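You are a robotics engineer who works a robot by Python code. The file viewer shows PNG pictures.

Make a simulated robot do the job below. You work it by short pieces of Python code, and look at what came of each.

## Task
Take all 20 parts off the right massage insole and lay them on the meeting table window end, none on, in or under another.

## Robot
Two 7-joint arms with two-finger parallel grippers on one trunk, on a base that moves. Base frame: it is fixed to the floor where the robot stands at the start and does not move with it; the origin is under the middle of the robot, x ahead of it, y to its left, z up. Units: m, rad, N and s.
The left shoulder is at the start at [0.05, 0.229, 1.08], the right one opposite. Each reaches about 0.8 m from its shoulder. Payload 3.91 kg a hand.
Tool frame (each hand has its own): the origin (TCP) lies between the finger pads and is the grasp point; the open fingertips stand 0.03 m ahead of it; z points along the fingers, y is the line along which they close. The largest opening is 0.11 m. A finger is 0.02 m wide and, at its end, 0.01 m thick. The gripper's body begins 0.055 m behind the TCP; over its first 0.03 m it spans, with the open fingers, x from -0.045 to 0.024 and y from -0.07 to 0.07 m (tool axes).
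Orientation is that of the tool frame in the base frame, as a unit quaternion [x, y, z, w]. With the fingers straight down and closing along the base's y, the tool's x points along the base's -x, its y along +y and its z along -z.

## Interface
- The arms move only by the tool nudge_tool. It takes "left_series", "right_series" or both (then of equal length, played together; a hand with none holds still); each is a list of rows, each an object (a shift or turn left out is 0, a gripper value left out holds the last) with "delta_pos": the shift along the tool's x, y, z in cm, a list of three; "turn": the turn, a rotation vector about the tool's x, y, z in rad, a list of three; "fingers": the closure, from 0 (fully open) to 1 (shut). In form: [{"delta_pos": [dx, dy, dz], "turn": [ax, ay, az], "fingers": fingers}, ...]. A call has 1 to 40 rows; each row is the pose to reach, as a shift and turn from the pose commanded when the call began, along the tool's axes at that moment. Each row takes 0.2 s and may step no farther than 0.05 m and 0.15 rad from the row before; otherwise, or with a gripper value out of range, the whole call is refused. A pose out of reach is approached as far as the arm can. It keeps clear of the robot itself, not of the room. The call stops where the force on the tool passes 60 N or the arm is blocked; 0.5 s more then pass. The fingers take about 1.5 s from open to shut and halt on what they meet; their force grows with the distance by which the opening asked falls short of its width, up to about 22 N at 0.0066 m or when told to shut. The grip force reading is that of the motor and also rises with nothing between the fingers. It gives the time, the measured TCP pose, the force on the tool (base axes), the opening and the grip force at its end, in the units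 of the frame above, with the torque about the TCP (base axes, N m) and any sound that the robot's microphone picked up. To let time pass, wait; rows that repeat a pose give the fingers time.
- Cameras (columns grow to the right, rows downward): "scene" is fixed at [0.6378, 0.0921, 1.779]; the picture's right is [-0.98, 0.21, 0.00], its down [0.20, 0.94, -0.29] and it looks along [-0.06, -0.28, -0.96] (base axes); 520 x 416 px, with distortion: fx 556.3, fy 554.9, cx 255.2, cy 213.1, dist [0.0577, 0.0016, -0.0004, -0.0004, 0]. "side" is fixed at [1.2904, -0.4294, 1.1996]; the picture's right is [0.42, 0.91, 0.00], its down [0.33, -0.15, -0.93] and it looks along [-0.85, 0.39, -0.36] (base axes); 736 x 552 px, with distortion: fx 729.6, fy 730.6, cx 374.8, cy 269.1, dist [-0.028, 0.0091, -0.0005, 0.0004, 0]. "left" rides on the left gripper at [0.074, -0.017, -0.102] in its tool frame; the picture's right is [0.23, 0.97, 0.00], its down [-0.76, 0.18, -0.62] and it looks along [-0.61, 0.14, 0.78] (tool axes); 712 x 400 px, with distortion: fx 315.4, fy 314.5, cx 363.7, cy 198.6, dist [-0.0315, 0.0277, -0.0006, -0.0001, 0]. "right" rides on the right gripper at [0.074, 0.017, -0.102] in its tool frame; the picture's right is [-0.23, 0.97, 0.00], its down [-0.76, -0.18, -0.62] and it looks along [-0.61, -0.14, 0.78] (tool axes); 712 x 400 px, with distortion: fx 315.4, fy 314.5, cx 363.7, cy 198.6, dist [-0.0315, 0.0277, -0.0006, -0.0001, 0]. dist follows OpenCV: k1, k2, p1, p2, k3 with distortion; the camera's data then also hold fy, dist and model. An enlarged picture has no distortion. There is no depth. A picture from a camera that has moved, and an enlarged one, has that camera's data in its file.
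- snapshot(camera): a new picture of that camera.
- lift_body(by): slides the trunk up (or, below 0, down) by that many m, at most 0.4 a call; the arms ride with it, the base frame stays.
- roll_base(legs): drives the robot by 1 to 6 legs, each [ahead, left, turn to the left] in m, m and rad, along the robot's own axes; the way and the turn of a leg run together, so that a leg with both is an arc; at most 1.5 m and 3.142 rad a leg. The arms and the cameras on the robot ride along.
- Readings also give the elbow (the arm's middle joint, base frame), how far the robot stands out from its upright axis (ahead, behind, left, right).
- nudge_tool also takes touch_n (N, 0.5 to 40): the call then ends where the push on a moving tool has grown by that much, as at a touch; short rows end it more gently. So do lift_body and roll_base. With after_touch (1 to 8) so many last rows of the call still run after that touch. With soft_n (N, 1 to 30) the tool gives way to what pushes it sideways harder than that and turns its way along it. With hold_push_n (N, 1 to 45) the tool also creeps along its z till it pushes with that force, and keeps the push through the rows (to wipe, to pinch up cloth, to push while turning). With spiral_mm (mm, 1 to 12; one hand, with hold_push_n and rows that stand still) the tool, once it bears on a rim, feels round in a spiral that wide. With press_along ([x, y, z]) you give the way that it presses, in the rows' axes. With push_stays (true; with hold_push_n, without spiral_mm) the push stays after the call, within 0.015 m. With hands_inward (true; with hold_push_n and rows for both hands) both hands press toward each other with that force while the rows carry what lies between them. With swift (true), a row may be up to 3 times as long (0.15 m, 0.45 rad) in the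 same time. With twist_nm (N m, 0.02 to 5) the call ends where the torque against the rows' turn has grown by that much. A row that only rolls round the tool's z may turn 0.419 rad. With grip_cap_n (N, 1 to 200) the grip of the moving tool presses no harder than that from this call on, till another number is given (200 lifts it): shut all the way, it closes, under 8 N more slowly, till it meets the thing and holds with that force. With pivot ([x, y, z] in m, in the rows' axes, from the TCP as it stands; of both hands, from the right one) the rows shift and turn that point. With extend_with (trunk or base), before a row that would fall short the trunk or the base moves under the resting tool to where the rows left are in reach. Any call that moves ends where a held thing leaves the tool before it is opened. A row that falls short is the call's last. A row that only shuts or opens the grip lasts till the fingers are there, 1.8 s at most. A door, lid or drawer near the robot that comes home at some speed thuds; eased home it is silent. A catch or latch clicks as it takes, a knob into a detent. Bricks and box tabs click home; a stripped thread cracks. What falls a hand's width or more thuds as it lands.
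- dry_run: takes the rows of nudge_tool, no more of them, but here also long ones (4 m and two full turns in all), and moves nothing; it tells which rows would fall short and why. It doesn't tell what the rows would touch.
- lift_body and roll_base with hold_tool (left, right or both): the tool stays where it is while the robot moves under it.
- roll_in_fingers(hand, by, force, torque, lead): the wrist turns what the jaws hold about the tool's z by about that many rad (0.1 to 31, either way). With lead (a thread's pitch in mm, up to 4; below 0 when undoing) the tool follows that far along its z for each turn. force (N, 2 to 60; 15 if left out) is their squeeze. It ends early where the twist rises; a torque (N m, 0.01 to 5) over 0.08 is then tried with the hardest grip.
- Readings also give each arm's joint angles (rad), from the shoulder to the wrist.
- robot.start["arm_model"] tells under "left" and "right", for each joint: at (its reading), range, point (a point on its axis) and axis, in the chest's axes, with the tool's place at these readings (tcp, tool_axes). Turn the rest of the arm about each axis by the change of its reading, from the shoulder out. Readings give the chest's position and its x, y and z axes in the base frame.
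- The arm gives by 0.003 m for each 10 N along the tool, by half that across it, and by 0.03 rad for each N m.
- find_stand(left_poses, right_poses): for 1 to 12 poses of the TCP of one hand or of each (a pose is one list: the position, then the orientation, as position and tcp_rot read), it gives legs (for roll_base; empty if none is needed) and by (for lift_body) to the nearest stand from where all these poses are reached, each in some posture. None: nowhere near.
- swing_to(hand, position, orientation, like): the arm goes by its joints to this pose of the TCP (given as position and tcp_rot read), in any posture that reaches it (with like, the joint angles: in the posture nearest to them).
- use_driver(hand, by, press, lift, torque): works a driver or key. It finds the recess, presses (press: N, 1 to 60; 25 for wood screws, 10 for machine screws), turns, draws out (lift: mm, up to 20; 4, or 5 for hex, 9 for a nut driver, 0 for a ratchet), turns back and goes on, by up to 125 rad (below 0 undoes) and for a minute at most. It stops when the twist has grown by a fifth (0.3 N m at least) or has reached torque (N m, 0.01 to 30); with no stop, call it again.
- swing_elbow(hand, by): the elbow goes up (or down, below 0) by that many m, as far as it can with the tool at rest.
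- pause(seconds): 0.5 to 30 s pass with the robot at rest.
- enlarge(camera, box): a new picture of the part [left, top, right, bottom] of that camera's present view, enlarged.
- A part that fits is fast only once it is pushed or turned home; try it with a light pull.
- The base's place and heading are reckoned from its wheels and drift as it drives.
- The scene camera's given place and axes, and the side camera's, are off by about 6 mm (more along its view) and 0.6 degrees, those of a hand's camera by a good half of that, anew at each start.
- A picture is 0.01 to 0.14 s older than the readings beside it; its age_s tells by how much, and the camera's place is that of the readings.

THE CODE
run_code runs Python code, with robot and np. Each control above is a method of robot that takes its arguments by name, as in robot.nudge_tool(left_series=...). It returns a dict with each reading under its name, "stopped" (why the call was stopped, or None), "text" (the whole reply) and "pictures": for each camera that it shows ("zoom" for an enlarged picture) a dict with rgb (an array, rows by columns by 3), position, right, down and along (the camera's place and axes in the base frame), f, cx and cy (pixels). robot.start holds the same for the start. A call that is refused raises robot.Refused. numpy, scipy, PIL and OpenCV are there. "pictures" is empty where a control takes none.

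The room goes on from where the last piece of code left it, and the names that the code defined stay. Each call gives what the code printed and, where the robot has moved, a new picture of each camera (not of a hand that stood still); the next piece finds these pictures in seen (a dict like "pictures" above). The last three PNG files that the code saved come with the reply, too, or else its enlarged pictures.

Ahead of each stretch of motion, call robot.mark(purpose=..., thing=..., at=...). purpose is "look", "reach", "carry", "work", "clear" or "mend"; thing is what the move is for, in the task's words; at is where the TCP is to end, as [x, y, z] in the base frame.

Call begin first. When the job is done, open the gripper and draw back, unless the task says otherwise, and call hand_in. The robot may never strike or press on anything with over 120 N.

Request:
begin()

```text
The code runs in /workdir/runs/start0.
time: 0.0
left_position: [0.5228, 0.1964, 1.0017]
left_tcp_rot: [0.0, 1.0, 0.0, 0.0]
left_ft_force: [0.4, 0.1, 0.4]
left_wrist_torque: [0.0, -0.01, 0.01]
left_opening: 0.1101
left_gripper_force: 0.0
left_joint angles: [1.719, 0.628, -1.438, 1.426, -1.482, 1.805, -2.325]
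left_elbow: [0.3071, 0.3912, 1.1178]
right_position: [0.3554, -0.2195, 1.0679]
right_tcp_rot: [0.0, 1.0, 0.0, 0.001]
right_ft_force: [0.2, 0.0, -0.5]
right_wrist_torque: [0.01, -0.02, 0.0]
right_opening: 0.1103
right_gripper_force: 0.0
right_joint angles: [1.747, 0.925, -1.148, 2.044, -1.189, 2.011, -1.913]
right_elbow: [0.2452, -0.4654, 1.125]
trunk travel left (down, up): [-0.3, 0.203]
robot x, y, heading: [0.0026, 0.0009, -0.001]
stands out: [0.571, 0.295, 0.462, 0.534]
chest position: [0.0, 0.0008, 1.0803]
chest axes: [[1.0, 0.0, 0.0], [0.0, 1.0, 0.0], [0.0, 0.0, 1.0]]
at 0 s; pictures: scene, right, left, side
```

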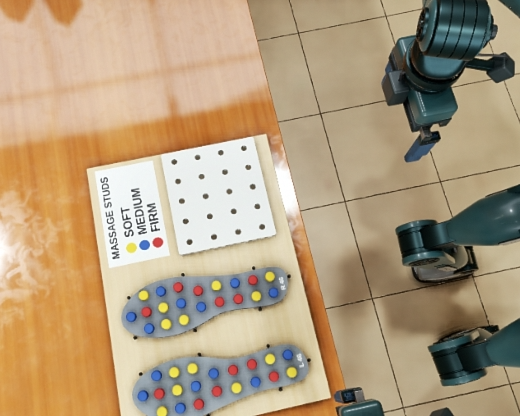

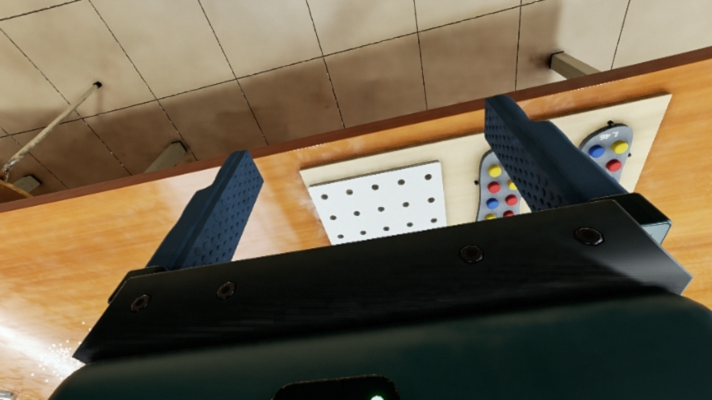

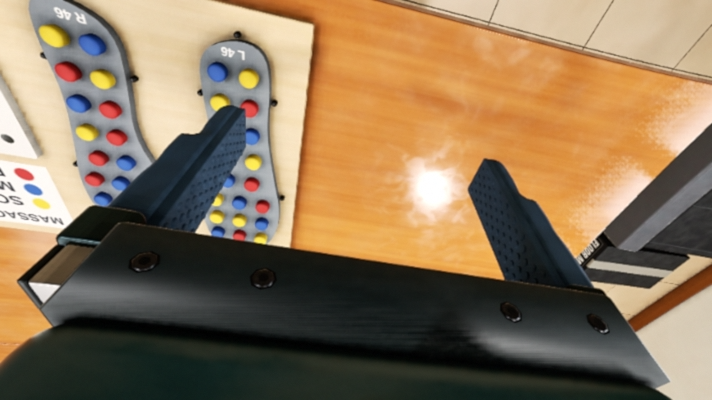

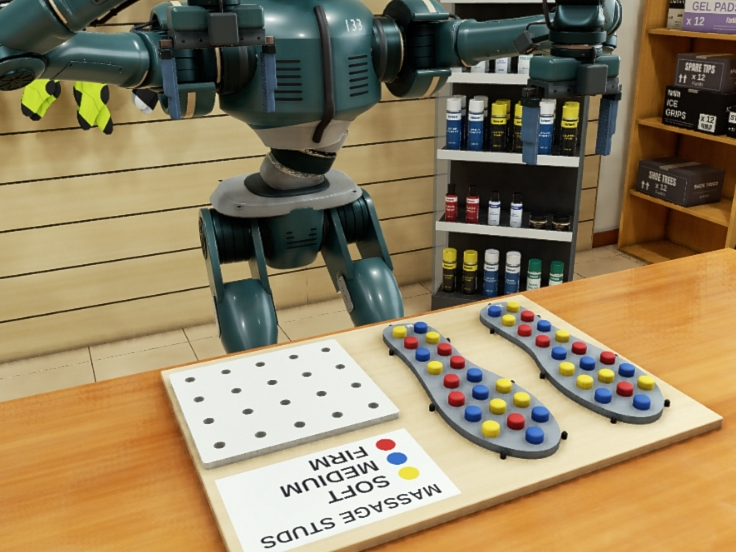

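```python
import json
from PIL import Image
print(robot.start.keys())
print(robot.start['text'] if 'text' in robot.start else '')
print(robot.start['arm_model'])
for k,v in robot.start['pictures'].items():
    print(k,{a:b for a,b in v.items() if a!='rgb'})
r=robot.enlarge(camera='scene',box=[100,250,310,416])
r=robot.enlarge(camera='scene',box=[80,120,300,290])
r=robot.enlarge(camera='side',box=[360,280,700,480])
```

```text
dict_keys(['stopped', 'text', 'time', 'left_position', 'left_tcp_rot', 'left_ft_force', 'left_wrist_torque', 'left_opening', 'left_gripper_force', 'left_joint angles', 'left_elbow', 'right_position', 'right_tcp_rot', 'right_ft_force', 'right_wrist_torque', 'right_opening', 'right_gripper_force', 'right_joint angles', 'right_elbow', 'trunk travel left (down, up)', 'robot x, y, heading', 'stands out', 'chest position', 'chest axes', 'pictures', 'arm_model'])
time: 0.0
left_position: [0.5228, 0.1964, 1.0017]
left_tcp_rot: [0.0, 1.0, 0.0, 0.0]
left_ft_force: [0.4, 0.1, 0.4]
left_wrist_torque: [0.0, -0.01, 0.01]
left_opening: 0.1101
left_gripper_force: 0.0
left_joint angles: [1.719, 0.628, -1.438, 1.426, -1.482, 1.805, -2.325]
left_elbow: [0.3071, 0.3912, 1.1178]
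right_position: [0.3554, -0.2195, 1.0679]
right_tcp_rot: [0.0, 1.0, 0.0, 0.001]
right_ft_force: [0.2, 0.0, -0.5]
right_wrist_torque: [0.01, -0.02, 0.0]
right_opening: 0.1103
right_gripper_force: 0.0
right_joint angles: [1.747, 0.925, -1.148, 2.044, -1.189, 2.011, -1.913]
right_elbow: [0.2452, -0.4654, 1.125]
trunk travel left (down, up): [-0.3, 0.203]
robot x, y, heading: [0.0026, 0.0009, -0.001]
stands out: [0.571, 0.295, 0.462, 0.534]
chest position: [0.0, 0.0008, 1.0803]
chest axes: [[1.0, 0.0, 0.0], [0.0, 1.0, 0.0], [0.0, 0.0, 1.0]]
{'left': {'at': [1.71828, 0.62884, -1.43798, 1.42681, -1.48161, 1.8045, -2.3246], 'range': [[-1.15192, 2.96706], [-0.40143, 2.56563], [-2.56563, 2.56563], [0.03491, 2.51327], [-2.86234, 2.86234], [-2.00713, 2.00713], [-3.00197, 3.00197]], 'point': [[0.05, 0.1646, 0.0], [0.05, 0.229, 0.0], [0.1244, 0.2837, 0.0111], [0.3091, 0.3953, 0.0412], [0.3873, 0.3412, 0.0651], [0.5232, 0.1966, 0.1123], [0.5232, 0.1966, 0.0573]], 'axis': [[0.0, -1.0, 0.0], [-0.147, 0.0, 0.9891], [-0.8, -0.5882, -0.1188], [0.2227, -0.1071, -0.969], [-0.6663, 0.7089, -0.2315], [0.7287, 0.6848, -0.0002], [0.0002, 0.0001, 1.0]], 'slides': [False, False, False, False, False, False, False], 'tcp': [0.5232, 0.1966, -0.0777], 'tool_axes': [[-1.0, -0.0006, 0.0002], [-0.0006, 1.0, -0.0001], [-0.0002, -0.0001, -1.0]]}, 'right': {'at': [1.74795, 0.92537, -1.14825, 2.04396, -1.18944, 2.00992, -1.9134], 'range': [[-1.15192, 2.96706], [-0.40143, 2.56563], [-2.56563, 2.56563], [0.03491, 2.51327], [-2.86234, 2.86234], [-2.00713, 2.00713], [-3.00197, 3.00197]], 'point': [[0.05, -0.1646, 0.0], [0.05, -0.229, 0.0], [0.1051, -0.3033, 0.0099], [0.2465, -0.4657, 0.0435], [0.2921, -0.3931, 0.0911], [0.3541, -0.2192, 0.1778], [0.3541, -0.2192, 0.1228]], 'axis': [[0.0, -1.0, 0.0], [0.1762, 0.0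, -0.9844], [0.5921, -0.7988, 0.106], [-0.4832, -0.2467, 0.84], [0.3042, 0.8524, 0.4253], [-0.9418, 0.3361, 0.0001], [0.0, 0.0001, -1.0]], 'slides': [False, False, False, False, False, False, False], 'tcp': [0.3541, -0.2191, -0.0122], 'tool_axes': [[-1.0, 0.0002, 0.0], [0.0002, 1.0, 0.0001], [0.0, 0.0001, -1.0]]}}
scene {'position': array([0.6378, 0.0921, 1.779 ]), 'right': array([-0.9781,  0.2084,  0.    ]), 'down': array([ 0.1996,  0.937 , -0.2867]), 'along': array([-0.0597, -0.2804, -0.958 ]), 'f': 556.3, 'cx': 255.2, 'cy': 213.1, 'fy': 554.9, 'dist': array([ 0.0577,  0.0016, -0.0004, -0.0004,  0.    ]), 'model': 'radial', 'age_s': 0.022}
right {'position': array([ 0.2804, -0.2015,  1.1699]), 'right': array([0.229 , 0.9734, 0.001 ]), 'down': array([ 0.7611, -0.1798,  0.6233]), 'along': array([ 0.6069, -0.1419, -0.7821]), 'f': 315.4, 'cx': 363.7, 'cy': 198.6, 'fy': 314.5, 'dist': array([-0.0315,  0.0277, -0.0006, -0.0001,  0.    ]), 'model': 'radial', 'age_s': 0.019}
left {'position': array([0.4495, 0.1793, 1.1035]), 'right': array([-2.281e-01,  9.736e-01, -8.000e-04]), 'down': array([0.7621, 0.1791, 0.6222]), 'along': array([ 0.606 ,  0.1412, -0.7829]), 'f': 315.4, 'cx': 363.7, 'cy': 198.6, 'fy': 314.5, 'dist': array([-0.0315,  0.0277, -0.0006, -0.0001,  0.    ]), 'model': 'radial', 'age_s': 0.044}
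side {'position': array([ 1.2904, -0.4294,  1.1996]), 'right': array([0.4191, 0.9079, 0.    ]), 'down': array([ 0.3314, -0.153 , -0.931 ]), 'along': array([-0.8453,  0.3902, -0.365 ]), 'f': 729.6, 'cx': 374.8, 'cy': 269.1, 'fy': 730.6, 'dist': array([-0.028 ,  0.0091, -0.0005,  0.0004,  0.    ]), 'model': 'radial', 'age_s': 0.033}
at 0 s; pictures: 002_zoom.png, 003_zoom.png, 004_zoom.png
```

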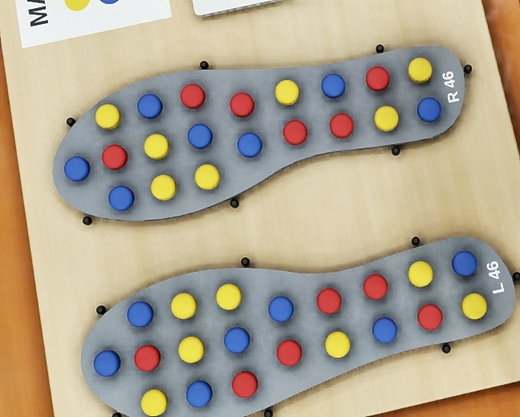

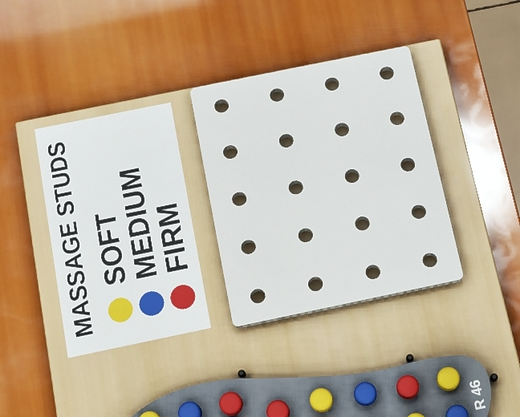

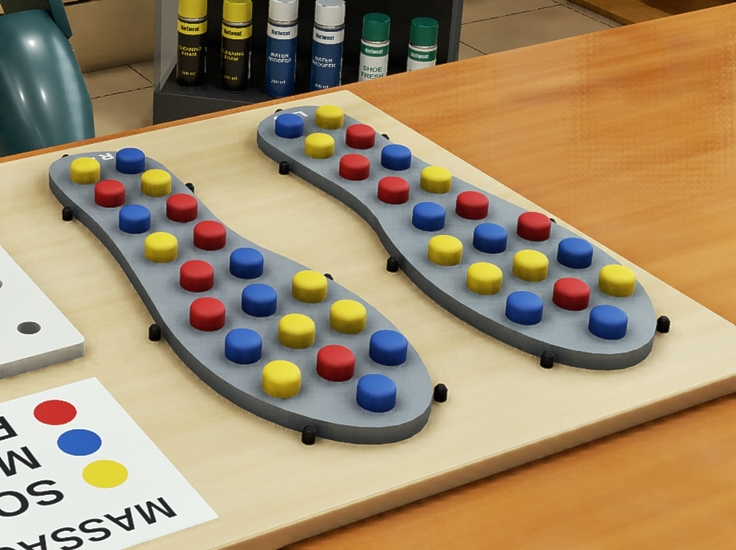

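```python
r=robot.enlarge(camera='left',box=[500,60,712,400])
r=robot.enlarge(camera='right',box=[0,40,300,360])
r=robot.enlarge(camera='scene',box=[0,0,300,200])
```

```text
at 0 s; pictures: 005_zoom.png, 006_zoom.png, 007_zoom.png
```

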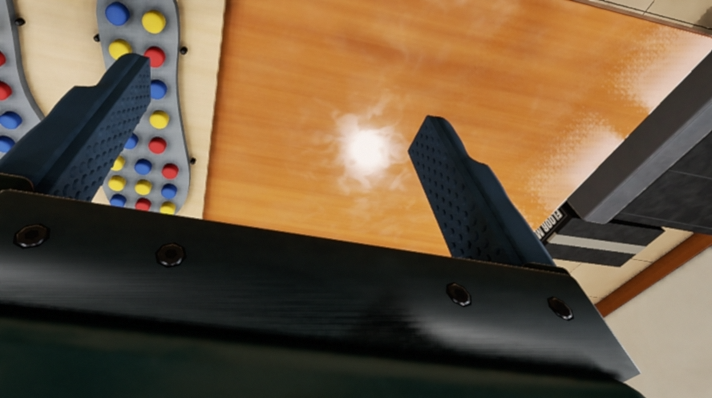

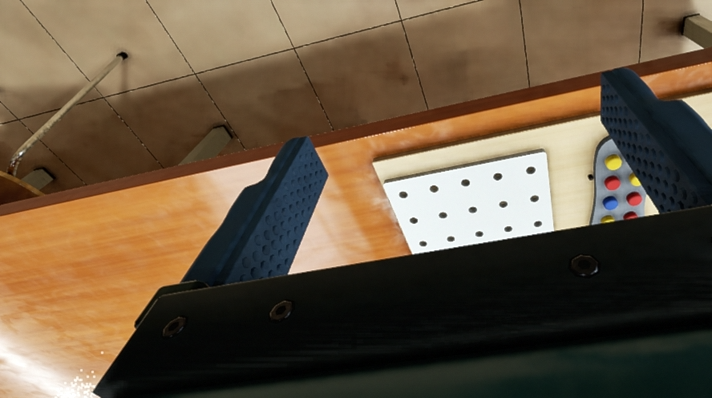

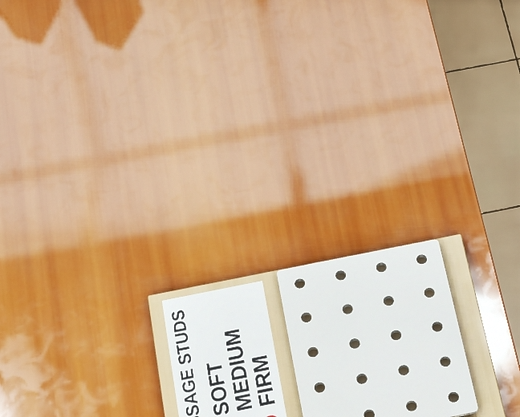

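```python
import cv2, numpy as np
from scipy.spatial.transform import Rotation as Rot
def ray(c,u,v):
    K=np.array([[c['f'],0,c['cx']],[0,c.get('fy',c['f']),c['cy']],[0,0,1.]])
    d=c.get('dist',None)
    d=np.zeros(5) if d is None else np.array(d,float)
    p=cv2.undistortPoints(np.array([[[u,v]]],float),K,d)[0,0]
    r=np.array(c['right'])*p[0]+np.array(c['down'])*p[1]+np.array(c['along'])
    return np.array(c['position'],float), r/np.linalg.norm(r)
def onz(c,u,v,z):
    o,r=ray(c,u,v); return o+r*(z-o[2])/r[2]
def proj(c,P):
    P=np.atleast_2d(P)-np.array(c['position'])
    Q=np.stack([P@np.array(c['right']),P@np.array(c['down']),P@np.array(c['along'])],1)
    K=np.array([[c['f'],0,c['cx']],[0,c.get('fy',c['f']),c['cy']],[0,0,1.]])
    d=c.get('dist',None)
    d=np.zeros(5) if d is None else np.array(d,float)
    return cv2.projectPoints(Q,np.zeros(3),np.zeros(3),K,d)[0][:,0]
def tri(rays):
    A=np.zeros((3,3));b=np.zeros(3)
    for o,r in rays:
        M=np.eye(3)-np.outer(r,r);A+=M;b+=M@o
    p=np.linalg.solve(A,b)
    return p,[np.linalg.norm(np.cross(p-o,r)) for o,r in rays]
S0=robot.start['pictures']
zs=robot.enlarge(camera='scene',box=[110,210,300,362])['pictures']['zoom']
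zd=robot.enlarge(camera='side',box=[370,300,590,465])['pictures']['zoom']
zl=robot.enlarge(camera='left',box=[0,0,356,200])['pictures']['zoom']
for z in (zs,zd,zl): print({a:b for a,b in z.items() if a!='rgb'},z['rgb'].shape)
```

```text
{'position': array([0.6378, 0.0921, 1.779 ]), 'right': array([-0.9781,  0.2084,  0.    ]), 'down': array([ 0.1996,  0.937 , -0.2867]), 'along': array([-0.0597, -0.2804, -0.958 ]), 'f': 1527.4, 'cx': 397.0, 'cy': 8.7, 'age_s': 0.022} (417, 520, 3)
{'position': array([ 1.2904, -0.4294,  1.1996]), 'right': array([0.4191, 0.9079, 0.    ]), 'down': array([ 0.3314, -0.153 , -0.931 ]), 'along': array([-0.8453,  0.3902, -0.365 ]), 'f': 2424.1, 'cx': 16.9, 'cy': -102.6, 'age_s': 0.033} (550, 736, 3)
{'position': array([0.4495, 0.1793, 1.1035]), 'right': array([-2.281e-01,  9.736e-01, -8.000e-04]), 'down': array([0.7621, 0.1791, 0.6222]), 'along': array([ 0.606 ,  0.1412, -0.7829]), 'f': 620.3, 'cx': 718.8, 'cy': 394.3, 'age_s': 0.044} (398, 712, 3)
at 0 s; pictures: 008_zoom.png, 009_zoom.png, 010_zoom.png
```

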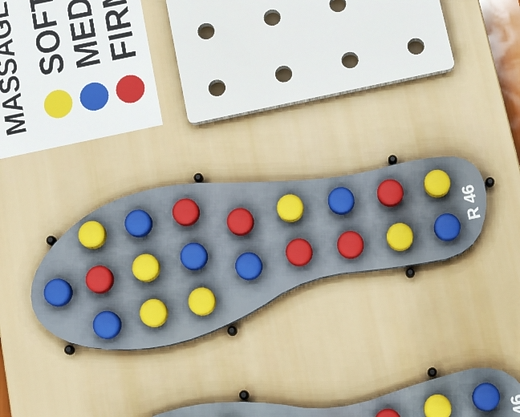

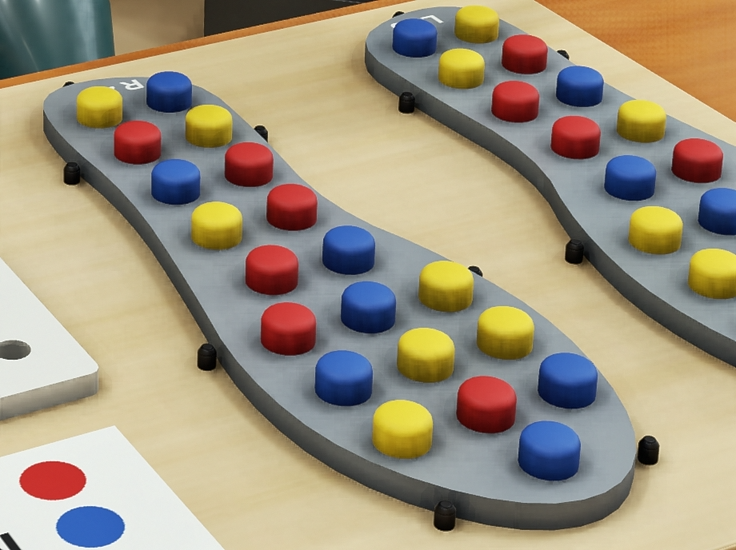

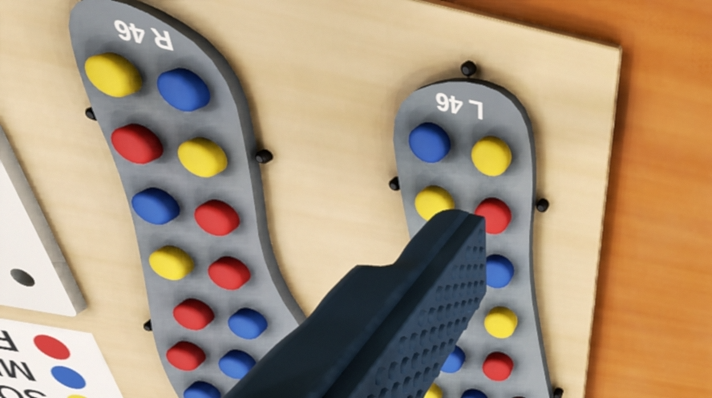

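```python
sc=[(436,183),(389,192),(340,200),(289,207),(240,221),(185,211),(138,223),(91,234),
(447,227),(399,236),(350,244),(299,252),(248,265),(193,256),(145,267),(99,279),(58,292),(201,301),(153,312),(106,324)]
sd=[(99,99),(137,134),(175,173),(217,216),(271,260),(288,319),(343,368),(402,418),
(169,83),(208,117),(248,155),(291,197),(348,240),(368,297),(425,344),(486,393),(549,439),(446,276),(505,322),(567,369)]
col='YRBYRRBYBYRRBBYRBYYB'
P0=[]
for i,(a,b) in enumerate(zip(sc,sd)):
    p,e=tri([ray(zs,*a),ray(zd,*b)]);P0.append(p);print(i,col[i],p.round(4),np.round(e,4))
P0=np.array(P0)
lf={0:(110,72),1:(134,142),2:(153,204),3:(169,261),4:(192,313),5:(184,354),8:(181,88),9:(201,156),10:(215,216),11:(228,271),12:(246,322),13:(236,363)}
for i,a in lf.items():
    p,e=tri([ray(zs,*sc[i]),ray(zd,*sd[i]),ray(zl,*a)]);print(i,p.round(4),np.round(e,4), onz(zl,*a,P0[i][2]).round(4))
# board corners
for a,b in [((267,134),(162,371)),((329,397),(520,295))]:
    print(tri([ray(S0['scene'],*a),ray(S0['side'],*b)]))
```

```text
0 Y [ 0.5785 -0.0704  0.8088] [0.0025 0.0025]
1 R [ 0.6093 -0.0709  0.8088] [0.0026 0.0026]
2 B [ 0.6409 -0.0726  0.8088] [0.0025 0.0025]
3 Y [ 0.6737 -0.0747  0.8091] [0.0027 0.0027]
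4 R [ 0.7059 -0.0727  0.8087] [0.0025 0.0025]
5 R [ 0.7391 -0.0862  0.8087] [0.0025 0.0025]
6 B [ 0.7696 -0.0852  0.8085] [0.0023 0.0023]
7 Y [ 0.7998 -0.0844  0.8091] [0.0023 0.0023]
8 B [ 0.5778 -0.0413  0.809 ] [0.0026 0.0026]
9 Y [ 0.6089 -0.0421  0.8093] [0.0026 0.0026]
10 R [ 0.6403 -0.0436  0.8091] [0.0025 0.0025]
11 R [ 0.6729 -0.0456  0.8091] [0.0024 0.0024]
12 B [ 0.706  -0.0441  0.8093] [0.0026 0.0026]
13 B [ 0.7389 -0.0571  0.809 ] [0.0024 0.0024]
14 Y [ 0.7697 -0.0566  0.8093] [0.0023 0.0023]
15 R [ 0.7993 -0.0553  0.8092] [0.0023 0.0023]
16 B [ 0.8258 -0.0527  0.809 ] [0.0024 0.0024]
17 Y [ 0.7388 -0.0283  0.8094] [0.0024 0.0024]
18 Y [ 0.7695 -0.0278  0.8095] [0.0026 0.0026]
19 B [ 0.7993 -0.0268  0.8096] [0.0024 0.0024]
0 [ 0.573  -0.0692  0.8034] [0.0057 0.0043 0.0053] [ 0.5652 -0.0626  0.8088]
1 [ 0.6039 -0.0697  0.8031] [0.0058 0.0046 0.0055] [ 0.595  -0.0625  0.8088]
2 [ 0.6356 -0.0713  0.8026] [0.0059 0.0047 0.0057] [ 0.6252 -0.0635  0.8088]
3 [ 0.6685 -0.0735  0.8025] [0.006  0.0051 0.006 ] [ 0.6566 -0.0651  0.8091]
4 [ 0.7011 -0.0714  0.8021] [0.0058 0.005  0.0058] [ 0.6883 -0.0627  0.8087]
5 [ 0.7344 -0.085   0.8015] [0.0061 0.0053 0.0062] [ 0.7194 -0.0751  0.8087]
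8 [ 0.5726 -0.04    0.8039] [0.0055 0.0044 0.0052] [ 0.565  -0.0346  0.809 ]
9 [ 0.6036 -0.0406  0.8034] [0.0058 0.0046 0.0055] [ 0.5946 -0.034   0.8093]
10 [ 0.6351 -0.0423  0.803 ] [0.0058 0.0049 0.0057] [ 0.6247 -0.0354  0.8091]
11 [ 0.6677 -0.0442  0.8025] [0.0058 0.005  0.0059] [ 0.6559 -0.0368  0.8091]
12 [ 0.701  -0.0427  0.8023] [0.006  0.0054 0.0062] [ 0.6873 -0.0347  0.8093]
13 [ 0.7342 -0.0558  0.8019] [0.0059 0.0053 0.0062] [ 0.7192 -0.0471  0.809 ]
(array([ 0.5215201 , -0.3464591 ,  0.78838215]), [np.float64(0.0034588210070153544), np.float64(0.0034588210070153804)])
(array([0.52405584, 0.14579019, 0.79366497]), [np.float64(0.0021701263350734383), np.float64(0.002170126335073603)])
at 0 s; pictures: none, as the robot has not moved
```

```python
R0=S0['right'];L0=S0['left'];C0=S0['scene'];D0=S0['side']
print('legs',[onz(R0,*p,0).round(2) for p in [(555,60),(180,146),(32,180),(98,85)]])
print('edge R',[onz(R0,*p,0.775).round(3) for p in [(0,212),(200,171),(400,125),(600,83),(711,58)]])
print('edge L',[onz(L0,*p,0.775).round(3) for p in [(400,3),(550,42),(711,84),(711,125),(600,240),(575,262)]])
print('edge C',[onz(C0,*p,0.775).round(3) for p in [(248,0),(290,190),(340,380),(0,0),(0,415)]])
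print('edge D',[onz(D0,*p,0.775).round(3) for p in [(0,402),(160,370),(735,248),(735,551),(0,551)]])
print('board',[onz(C0,*p,0.79).round(3) for p in [(267,134),(87,168),(329,397),(122,415)]])
def big(c,box,s,name):
    im=Image.fromarray(c['rgb']).crop(box); im=im.resize((im.width*s,im.height*s),Image.LANCZOS); im.save(name)
big(L0,(540,60,712,400),3,'a.png')
big(R0,(0,40,300,260),3,'b.png')
```

```text
legs [array([0.73, 0.39, 0.  ]), array([ 0.73, -1.1 ,  0.  ]), array([ 0.74, -1.85,  0.  ]), array([ 0.44, -1.25,  0.  ])]
edge R [array([ 0.477, -0.862,  0.775]), array([ 0.479, -0.501,  0.775]), array([ 0.474, -0.196,  0.775]), array([0.475, 0.056, 0.775]), array([0.475, 0.172, 0.775])]
edge L [array([0.478, 0.219, 0.775]), array([0.476, 0.369, 0.775]), array([0.476, 0.551, 0.775]), array([0.513, 0.592, 0.775]), array([0.7  , 0.602, 0.775]), array([0.753, 0.598, 0.775])]
edge C [array([ 0.492, -0.665,  0.775]), array([ 0.501, -0.233,  0.775]), array([0.495, 0.122, 0.775]), array([ 0.998, -0.766,  0.775]), array([1.065, 0.055, 0.775])]
edge D [array([ 0.497, -0.515,  0.775]), array([ 0.497, -0.343,  0.775]), array([0.478, 0.632, 0.775]), array([0.995, 0.027, 0.775]), array([ 0.746, -0.512,  0.775])]
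board [array([ 0.52 , -0.349,  0.79 ]), array([ 0.869, -0.351,  0.79 ]), array([0.522, 0.144, 0.79 ]), array([0.865, 0.099, 0.79 ])]
at 0 s; pictures: a.png, b.png
```

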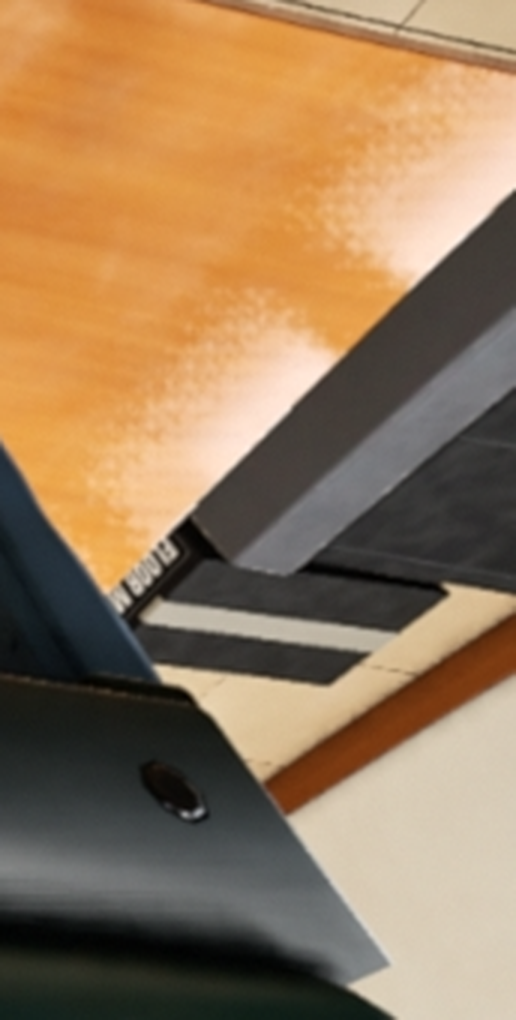

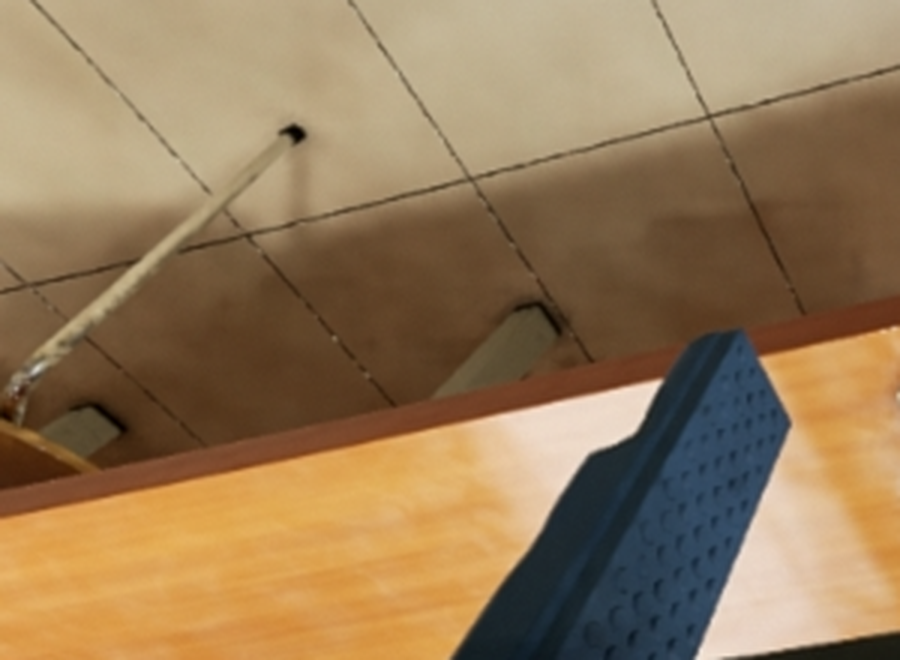

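```python
def quat(yaw,lean=0):
    # yaw about base z from the straight-down pose
    return (Rot.from_euler('z',yaw)*Rot.from_quat([0,1,0,0])).as_quat()
for yaw in (-np.pi/4,np.pi/4,0):
    poses=[[0.826,-0.05,0.83,*quat(yaw)],[0.80,-0.085,0.83,*quat(yaw)],[0.575,-0.07,0.83,*quat(yaw)],[0.56,0.35,0.82,*quat(yaw)],[0.72,0.22,0.82,*quat(yaw)],[0.826,-0.05,0.88,*quat(yaw)]]
    r=robot.find_stand(left_poses=[[float(x) for x in p] for p in poses]);print(yaw,r['text'] if isinstance(r,dict) and 'text' in r else r)
for p in [(397,240),(430,358)]:
    print([onz(C0,*p,z).round(3) for z in (0.4,0.5,0.6)])
print('knee',tri([ray(C0,415,240),ray(D0,243,290)]),tri([ray(C0,448,358),ray(D0,370,270)]))
r=robot.enlarge(camera='side',box=[150,0,450,360])
r=robot.enlarge(camera='scene',box=[320,150,520,416])
```

```text
-0.7853981633974483 legs: [[0.3, -0.225, 0.0]]
by: 0.0
0.7853981633974483 legs: [[0.3, -0.225, 0.0]]
by: 0.0
0 legs: [[0.3, -0.225, 0.0]]
by: 0.0
[array([ 0.214, -0.166,  0.4  ]), array([ 0.245, -0.148,  0.5  ]), array([ 0.276, -0.129,  0.6  ])]
[array([0.22 , 0.128, 0.4  ]), array([0.25 , 0.126, 0.5  ]), array([0.281, 0.123, 0.6  ])]
knee (array([ 0.26658287, -0.13724159,  0.74109939]), [np.float64(0.044074730728390674), np.float64(0.0440747307283907)]) (array([0.26982557, 0.08420362, 0.74379513]), [np.float64(0.047062185608661315), np.float64(0.047062185608661225)])
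at 0 s; pictures: scene, side, 014_zoom.png, 015_zoom.png
```

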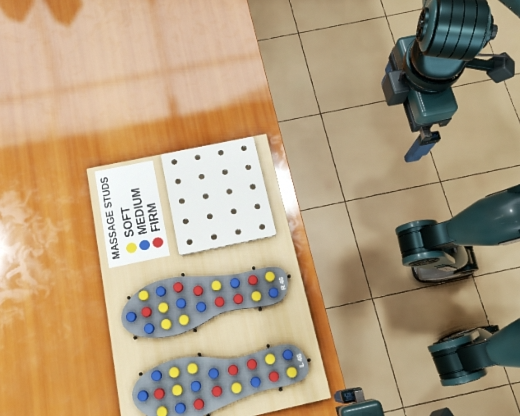

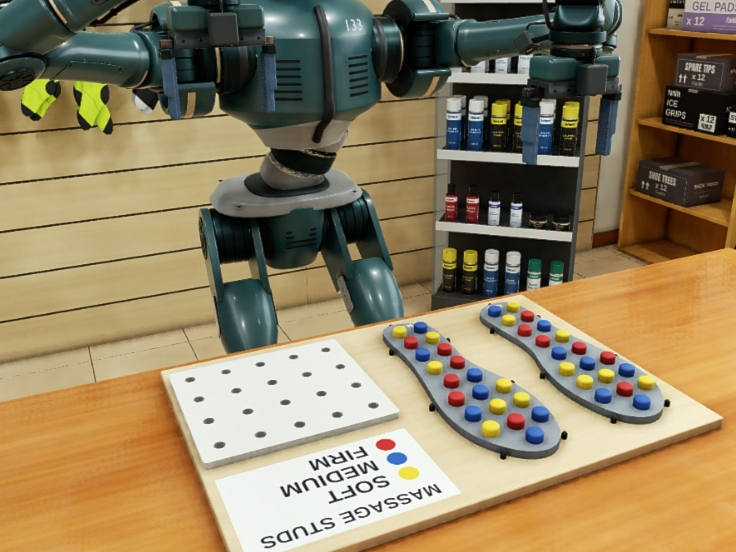

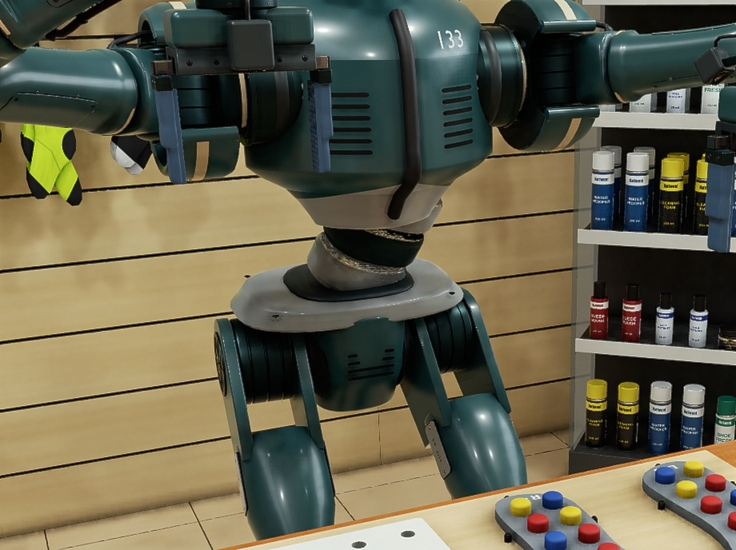

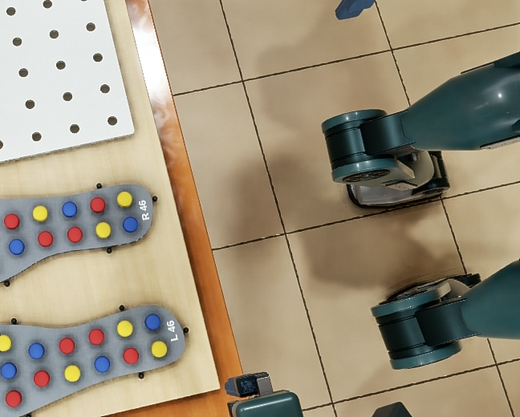

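```python
r=robot.enlarge(camera='side',box=[500,70,640,175]);zf1=r['pictures']['zoom']
r=robot.enlarge(camera='side',box=[145,25,295,137]);zf2=r['pictures']['zoom']
r=robot.enlarge(camera='scene',box=[380,100,470,172]);zf3=r['pictures']['zoom']
for z in (zf1,zf2,zf3): print(z['f'],z['cx'],z['cy'])
def tool2base(p,q,v): return np.array(p)+Rot.from_quat(q).apply(v)
st=robot.start
tips=np.array([[sx*0.01,sy*w,0.03] for sy in (-1,1) for w in (0.055,0.065) for sx in (-1,1)])
print(proj(L0,tool2base(st['left_position'],st['left_tcp_rot'],tips)).round(1))
print(proj(zf1,tool2base(st['left_position'],st['left_tcp_rot'],tips)).round(1))
```

```text
3798.6 -651.9 1039.9
3550.6 1124.6 1192.7
3228.5 -718.4 654.2
[[245.6 145.1]
 [245.7 105.4]
 [223.8 140.9]
 [222.  100.4]
 [462.2 187.8]
 [479.3 155.5]
 [479.7 191.3]
 [498.1 159.6]]
[[153.8 533.2]
 [106.6 516. ]
 [120.6 537.3]
 [ 73.7 519.9]
 [502.3 490.6]
 [451.3 474.8]
 [532.5 486.9]
 [481.2 471.2]]
at 0 s; pictures: 017_zoom.png, 018_zoom.png, 019_zoom.png
```

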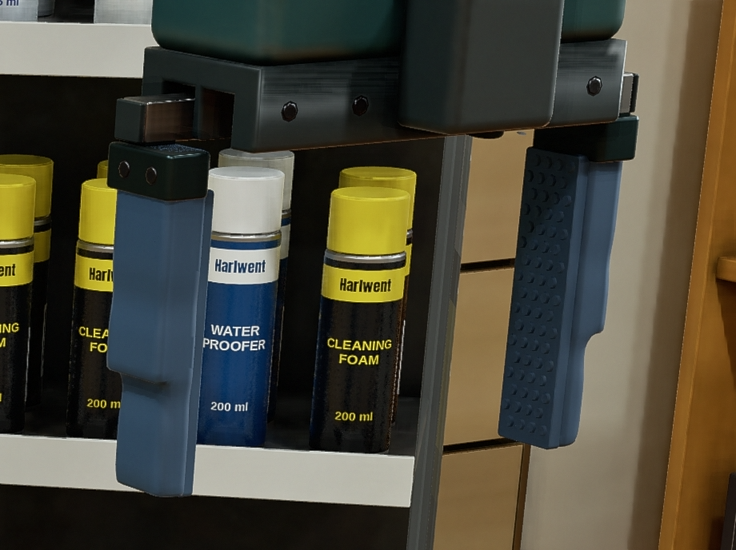

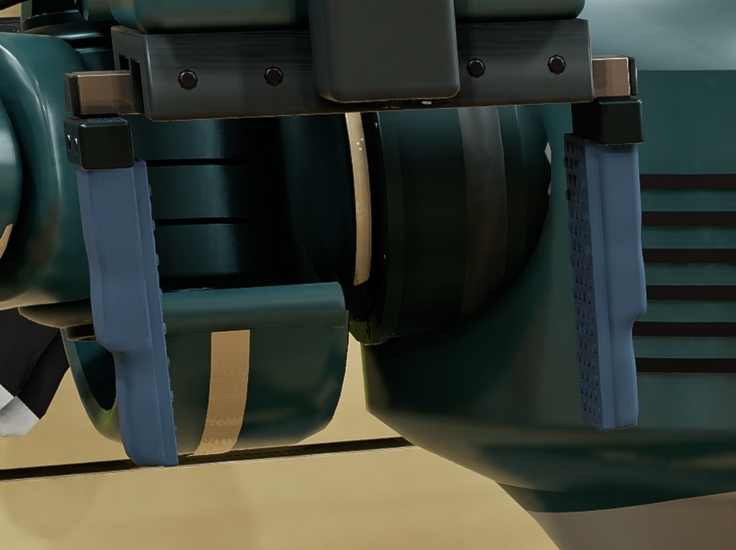

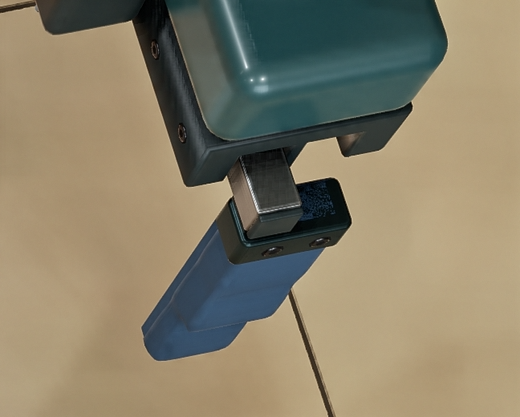

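```python
za=robot.enlarge(camera='left',box=[170,80,312,160])['pictures']['zoom']
zb=robot.enlarge(camera='left',box=[420,135,562,215])['pictures']['zoom']
zc=robot.enlarge(camera='left',box=[0,10,285,170])['pictures']['zoom']
T=tool2base(st['left_position'],st['left_tcp_rot'],tips)
print(tips);print(proj(za,T).round(1),proj(zb,T).round(1))
```

```text
[[-0.01  -0.055  0.03 ]
 [ 0.01  -0.055  0.03 ]
 [-0.01  -0.065  0.03 ]
 [ 0.01  -0.065  0.03 ]
 [-0.01   0.055  0.03 ]
 [ 0.01   0.055  0.03 ]
 [-0.01   0.065  0.03 ]
 [ 0.01   0.065  0.03 ]]
[[ 380.1  323.5]
 [ 380.1  126.9]
 [ 272.   302.1]
 [ 262.3  101.5]
 [1446.3  534.5]
 [1531.5  374.9]
 [1533.3  551.8]
 [1624.6  395. ]] [[-858.3   51. ]
 [-858.3 -146.2]
 [-966.7   29.5]
 [-976.5 -171.7]
 [ 211.2  262.7]
 [ 296.7  102.6]
 [ 298.5  279.9]
 [ 390.1  122.7]]
at 0 s; pictures: 020_zoom.png, 021_zoom.png, 022_zoom.png
```

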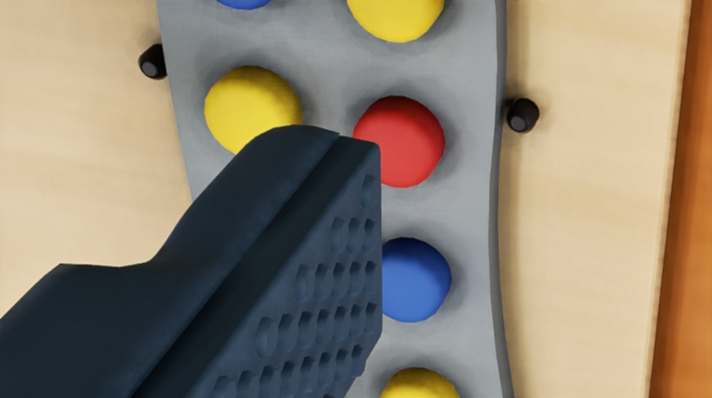

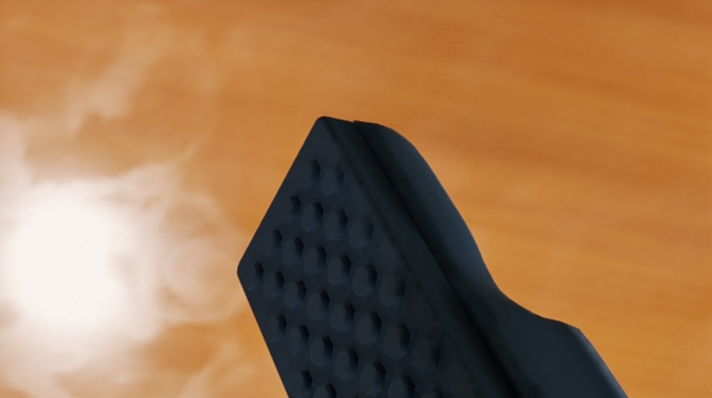

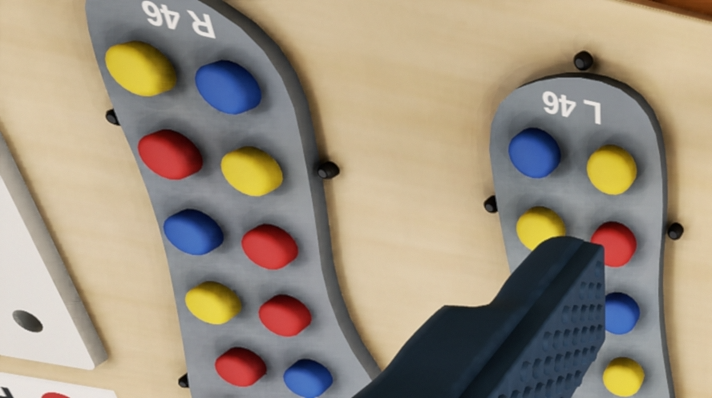

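```python
obs_f0=dict(za=za,zb=zb,zc=zc)
robot.mark(purpose='reach',thing='parts on the right massage insole',at=[0.77,0.02,1.0])
r=robot.roll_base(legs=[[0.25,-0.18,0]])
print(r['text']); r1=r
```

```text
time: 2.4
left_position: [0.7685, 0.0102, 1.003]
left_tcp_rot: [0.001, 1.0, 0.0, 0.0]
left_ft_force: [-1.5, 0.3, -0.3]
left_wrist_torque: [-0.01, 0.01, 0.02]
left_opening: 0.1101
left_gripper_force: 0.2
left_joint angles: [1.719, 0.628, -1.438, 1.426, -1.482, 1.805, -2.325]
left_elbow: [0.5542, 0.2085, 1.1226]
right_position: [0.5996, -0.4059, 1.0673]
right_tcp_rot: [0.001, 1.0, 0.0, 0.001]
right_ft_force: [-0.2, 0.0, -0.2]
right_wrist_torque: [0.01, -0.01, 0.01]
right_opening: 0.1103
right_gripper_force: 0.0
right_joint angles: [1.747, 0.925, -1.148, 2.044, -1.189, 2.011, -1.913]
right_elbow: [0.4912, -0.6522, 1.1256]
trunk travel left (down, up): [-0.3, 0.203]
robot x, y, heading: [0.2443, -0.1854, -0.004]
stands out: [0.571, 0.295, 0.462, 0.534]
chest position: [0.2437, -0.1873, 1.079]
chest axes: [[1.0, -0.002, 0.0005], [0.002, 1.0, -0.0004], [-0.0005, 0.0004, 1.0]]
at 2 s; pictures: scene, right, left, side
```

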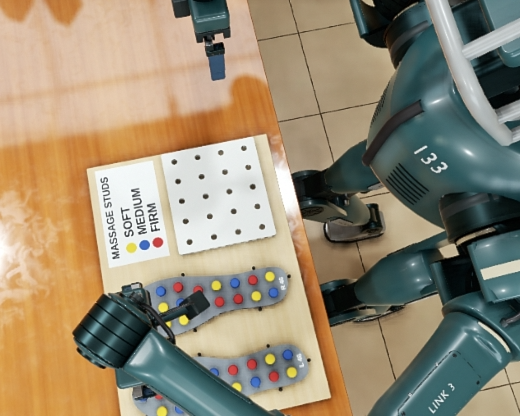

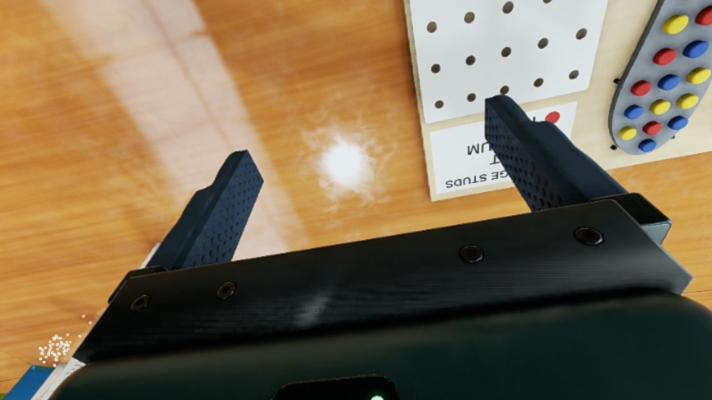

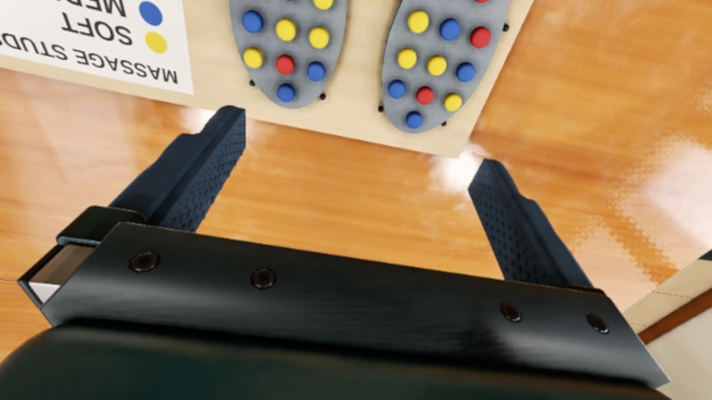

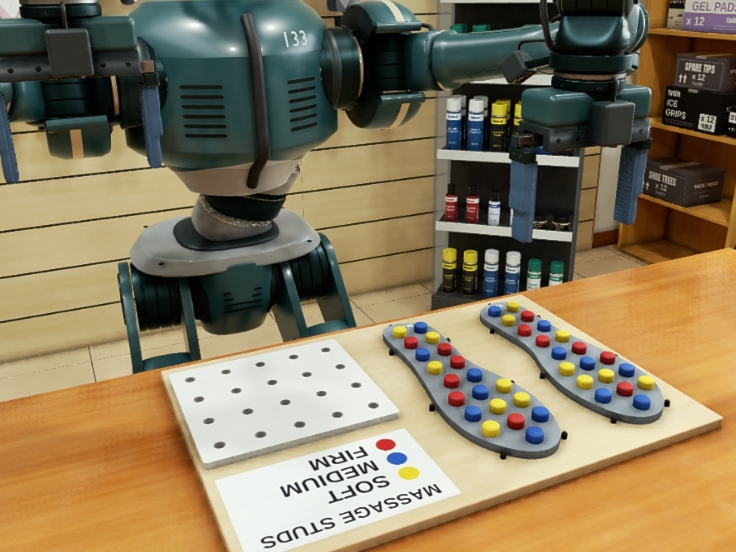

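```python
from scipy import ndimage as ndi
from scipy.optimize import least_squares
def blobs(c,minA=25):
    rgb=c['rgb'].astype(np.float32)
    hsv=cv2.cvtColor(c['rgb'],cv2.COLOR_RGB2HSV).astype(float)
    h,s,v=hsv[...,0]*2,hsv[...,1]/255,hsv[...,2]/255
    M={'Y':(h>42)&(h<70)&(s>0.45)&(v>0.25),'R':((h<12)|(h>340))&(s>0.42)&(v>0.18),'B':(h>208)&(h<240)&(s>0.52)&(v>0.2)}
    out=[]
    for k,m in M.items():
        m=ndi.binary_fill_holes(ndi.binary_opening(m,iterations=1))
        lab,n=ndi.label(m)
        for j,sl in enumerate(ndi.find_objects(lab)):
            mm=lab[sl]==j+1;A=mm.sum()
            if A<minA: continue
            yy,xx=np.nonzero(mm);yy=yy+sl[0].start;xx=xx+sl[1].start
            edge=xx.min()==0 or yy.min()==0 or xx.max()==m.shape[1]-1 or yy.max()==m.shape[0]-1
            hull=cv2.convexHull(np.stack([xx,yy],1).astype(np.int32))
            out.append(dict(c=k,u=xx.mean(),v=yy.mean(),A=A,edge=edge,hull=hull,w=xx.max()-xx.min()+1,h=yy.max()-yy.min()+1))
    return out
def match(c,P,ids,tol,show=None):
    B=[b for b in blobs(c) if not b['edge']];uv=proj(c,P);res={}
    for i in ids:
        cand=[(np.hypot(b['u']-uv[i][0],b['v']-uv[i][1]),j) for j,b in enumerate(B) if b['c']==col[i]]
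        if cand:
            d,j=min(cand)
            dist=np.linalg.norm(P[i]-c['position'])
            if d<tol*c['f']/dist: res[i]=B[j]
    if show:
        im=c['rgb'].copy()
        for i,b in res.items():
            cv2.polylines(im,[b['hull']],True,(0,255,0),1);cv2.putText(im,str(i),(int(b['u'])-6,int(b['v'])+4),0,0.4,(255,255,255),1)
        Image.fromarray(im).save(show)
    return res
Pm=P0-[0,0,0.004]
zl1=robot.enlarge(camera='left',box=[200,0,400,112])['pictures']['zoom']
zr1=robot.enlarge(camera='right',box=[430,0,712,160])['pictures']['zoom']
m_s=match(zs,Pm,range(20),0.012)
m_d=match(zd,Pm,range(20),0.010,'a.png')
Pm2=Pm+[-0.007,0.003,-0.008]
m_l0=match(zc,Pm2,range(20),0.014)
m_l1=match(zl1,Pm2,range(20),0.014,'b.png')
m_r1=match(zr1,Pm2,range(20),0.014,'c.png')
print([sorted(m) for m in (m_s,m_d,m_l0,m_l1,m_r1)])
```

```text
[[0, 1, 2, 3, 4, 5, 6, 7, 8, 9, 10, 11, 12, 13, 14, 15, 16, 17, 18, 19], [0, 1, 2, 3, 4, 5, 6, 7, 8, 9, 10, 11, 12, 13, 14, 15, 16, 17, 18, 19], [0, 1, 2, 3, 4, 8, 9, 10, 11], [6, 7, 14, 15, 16, 18, 19], []]
at 2 s; pictures: a.png, b.png, c.png
```

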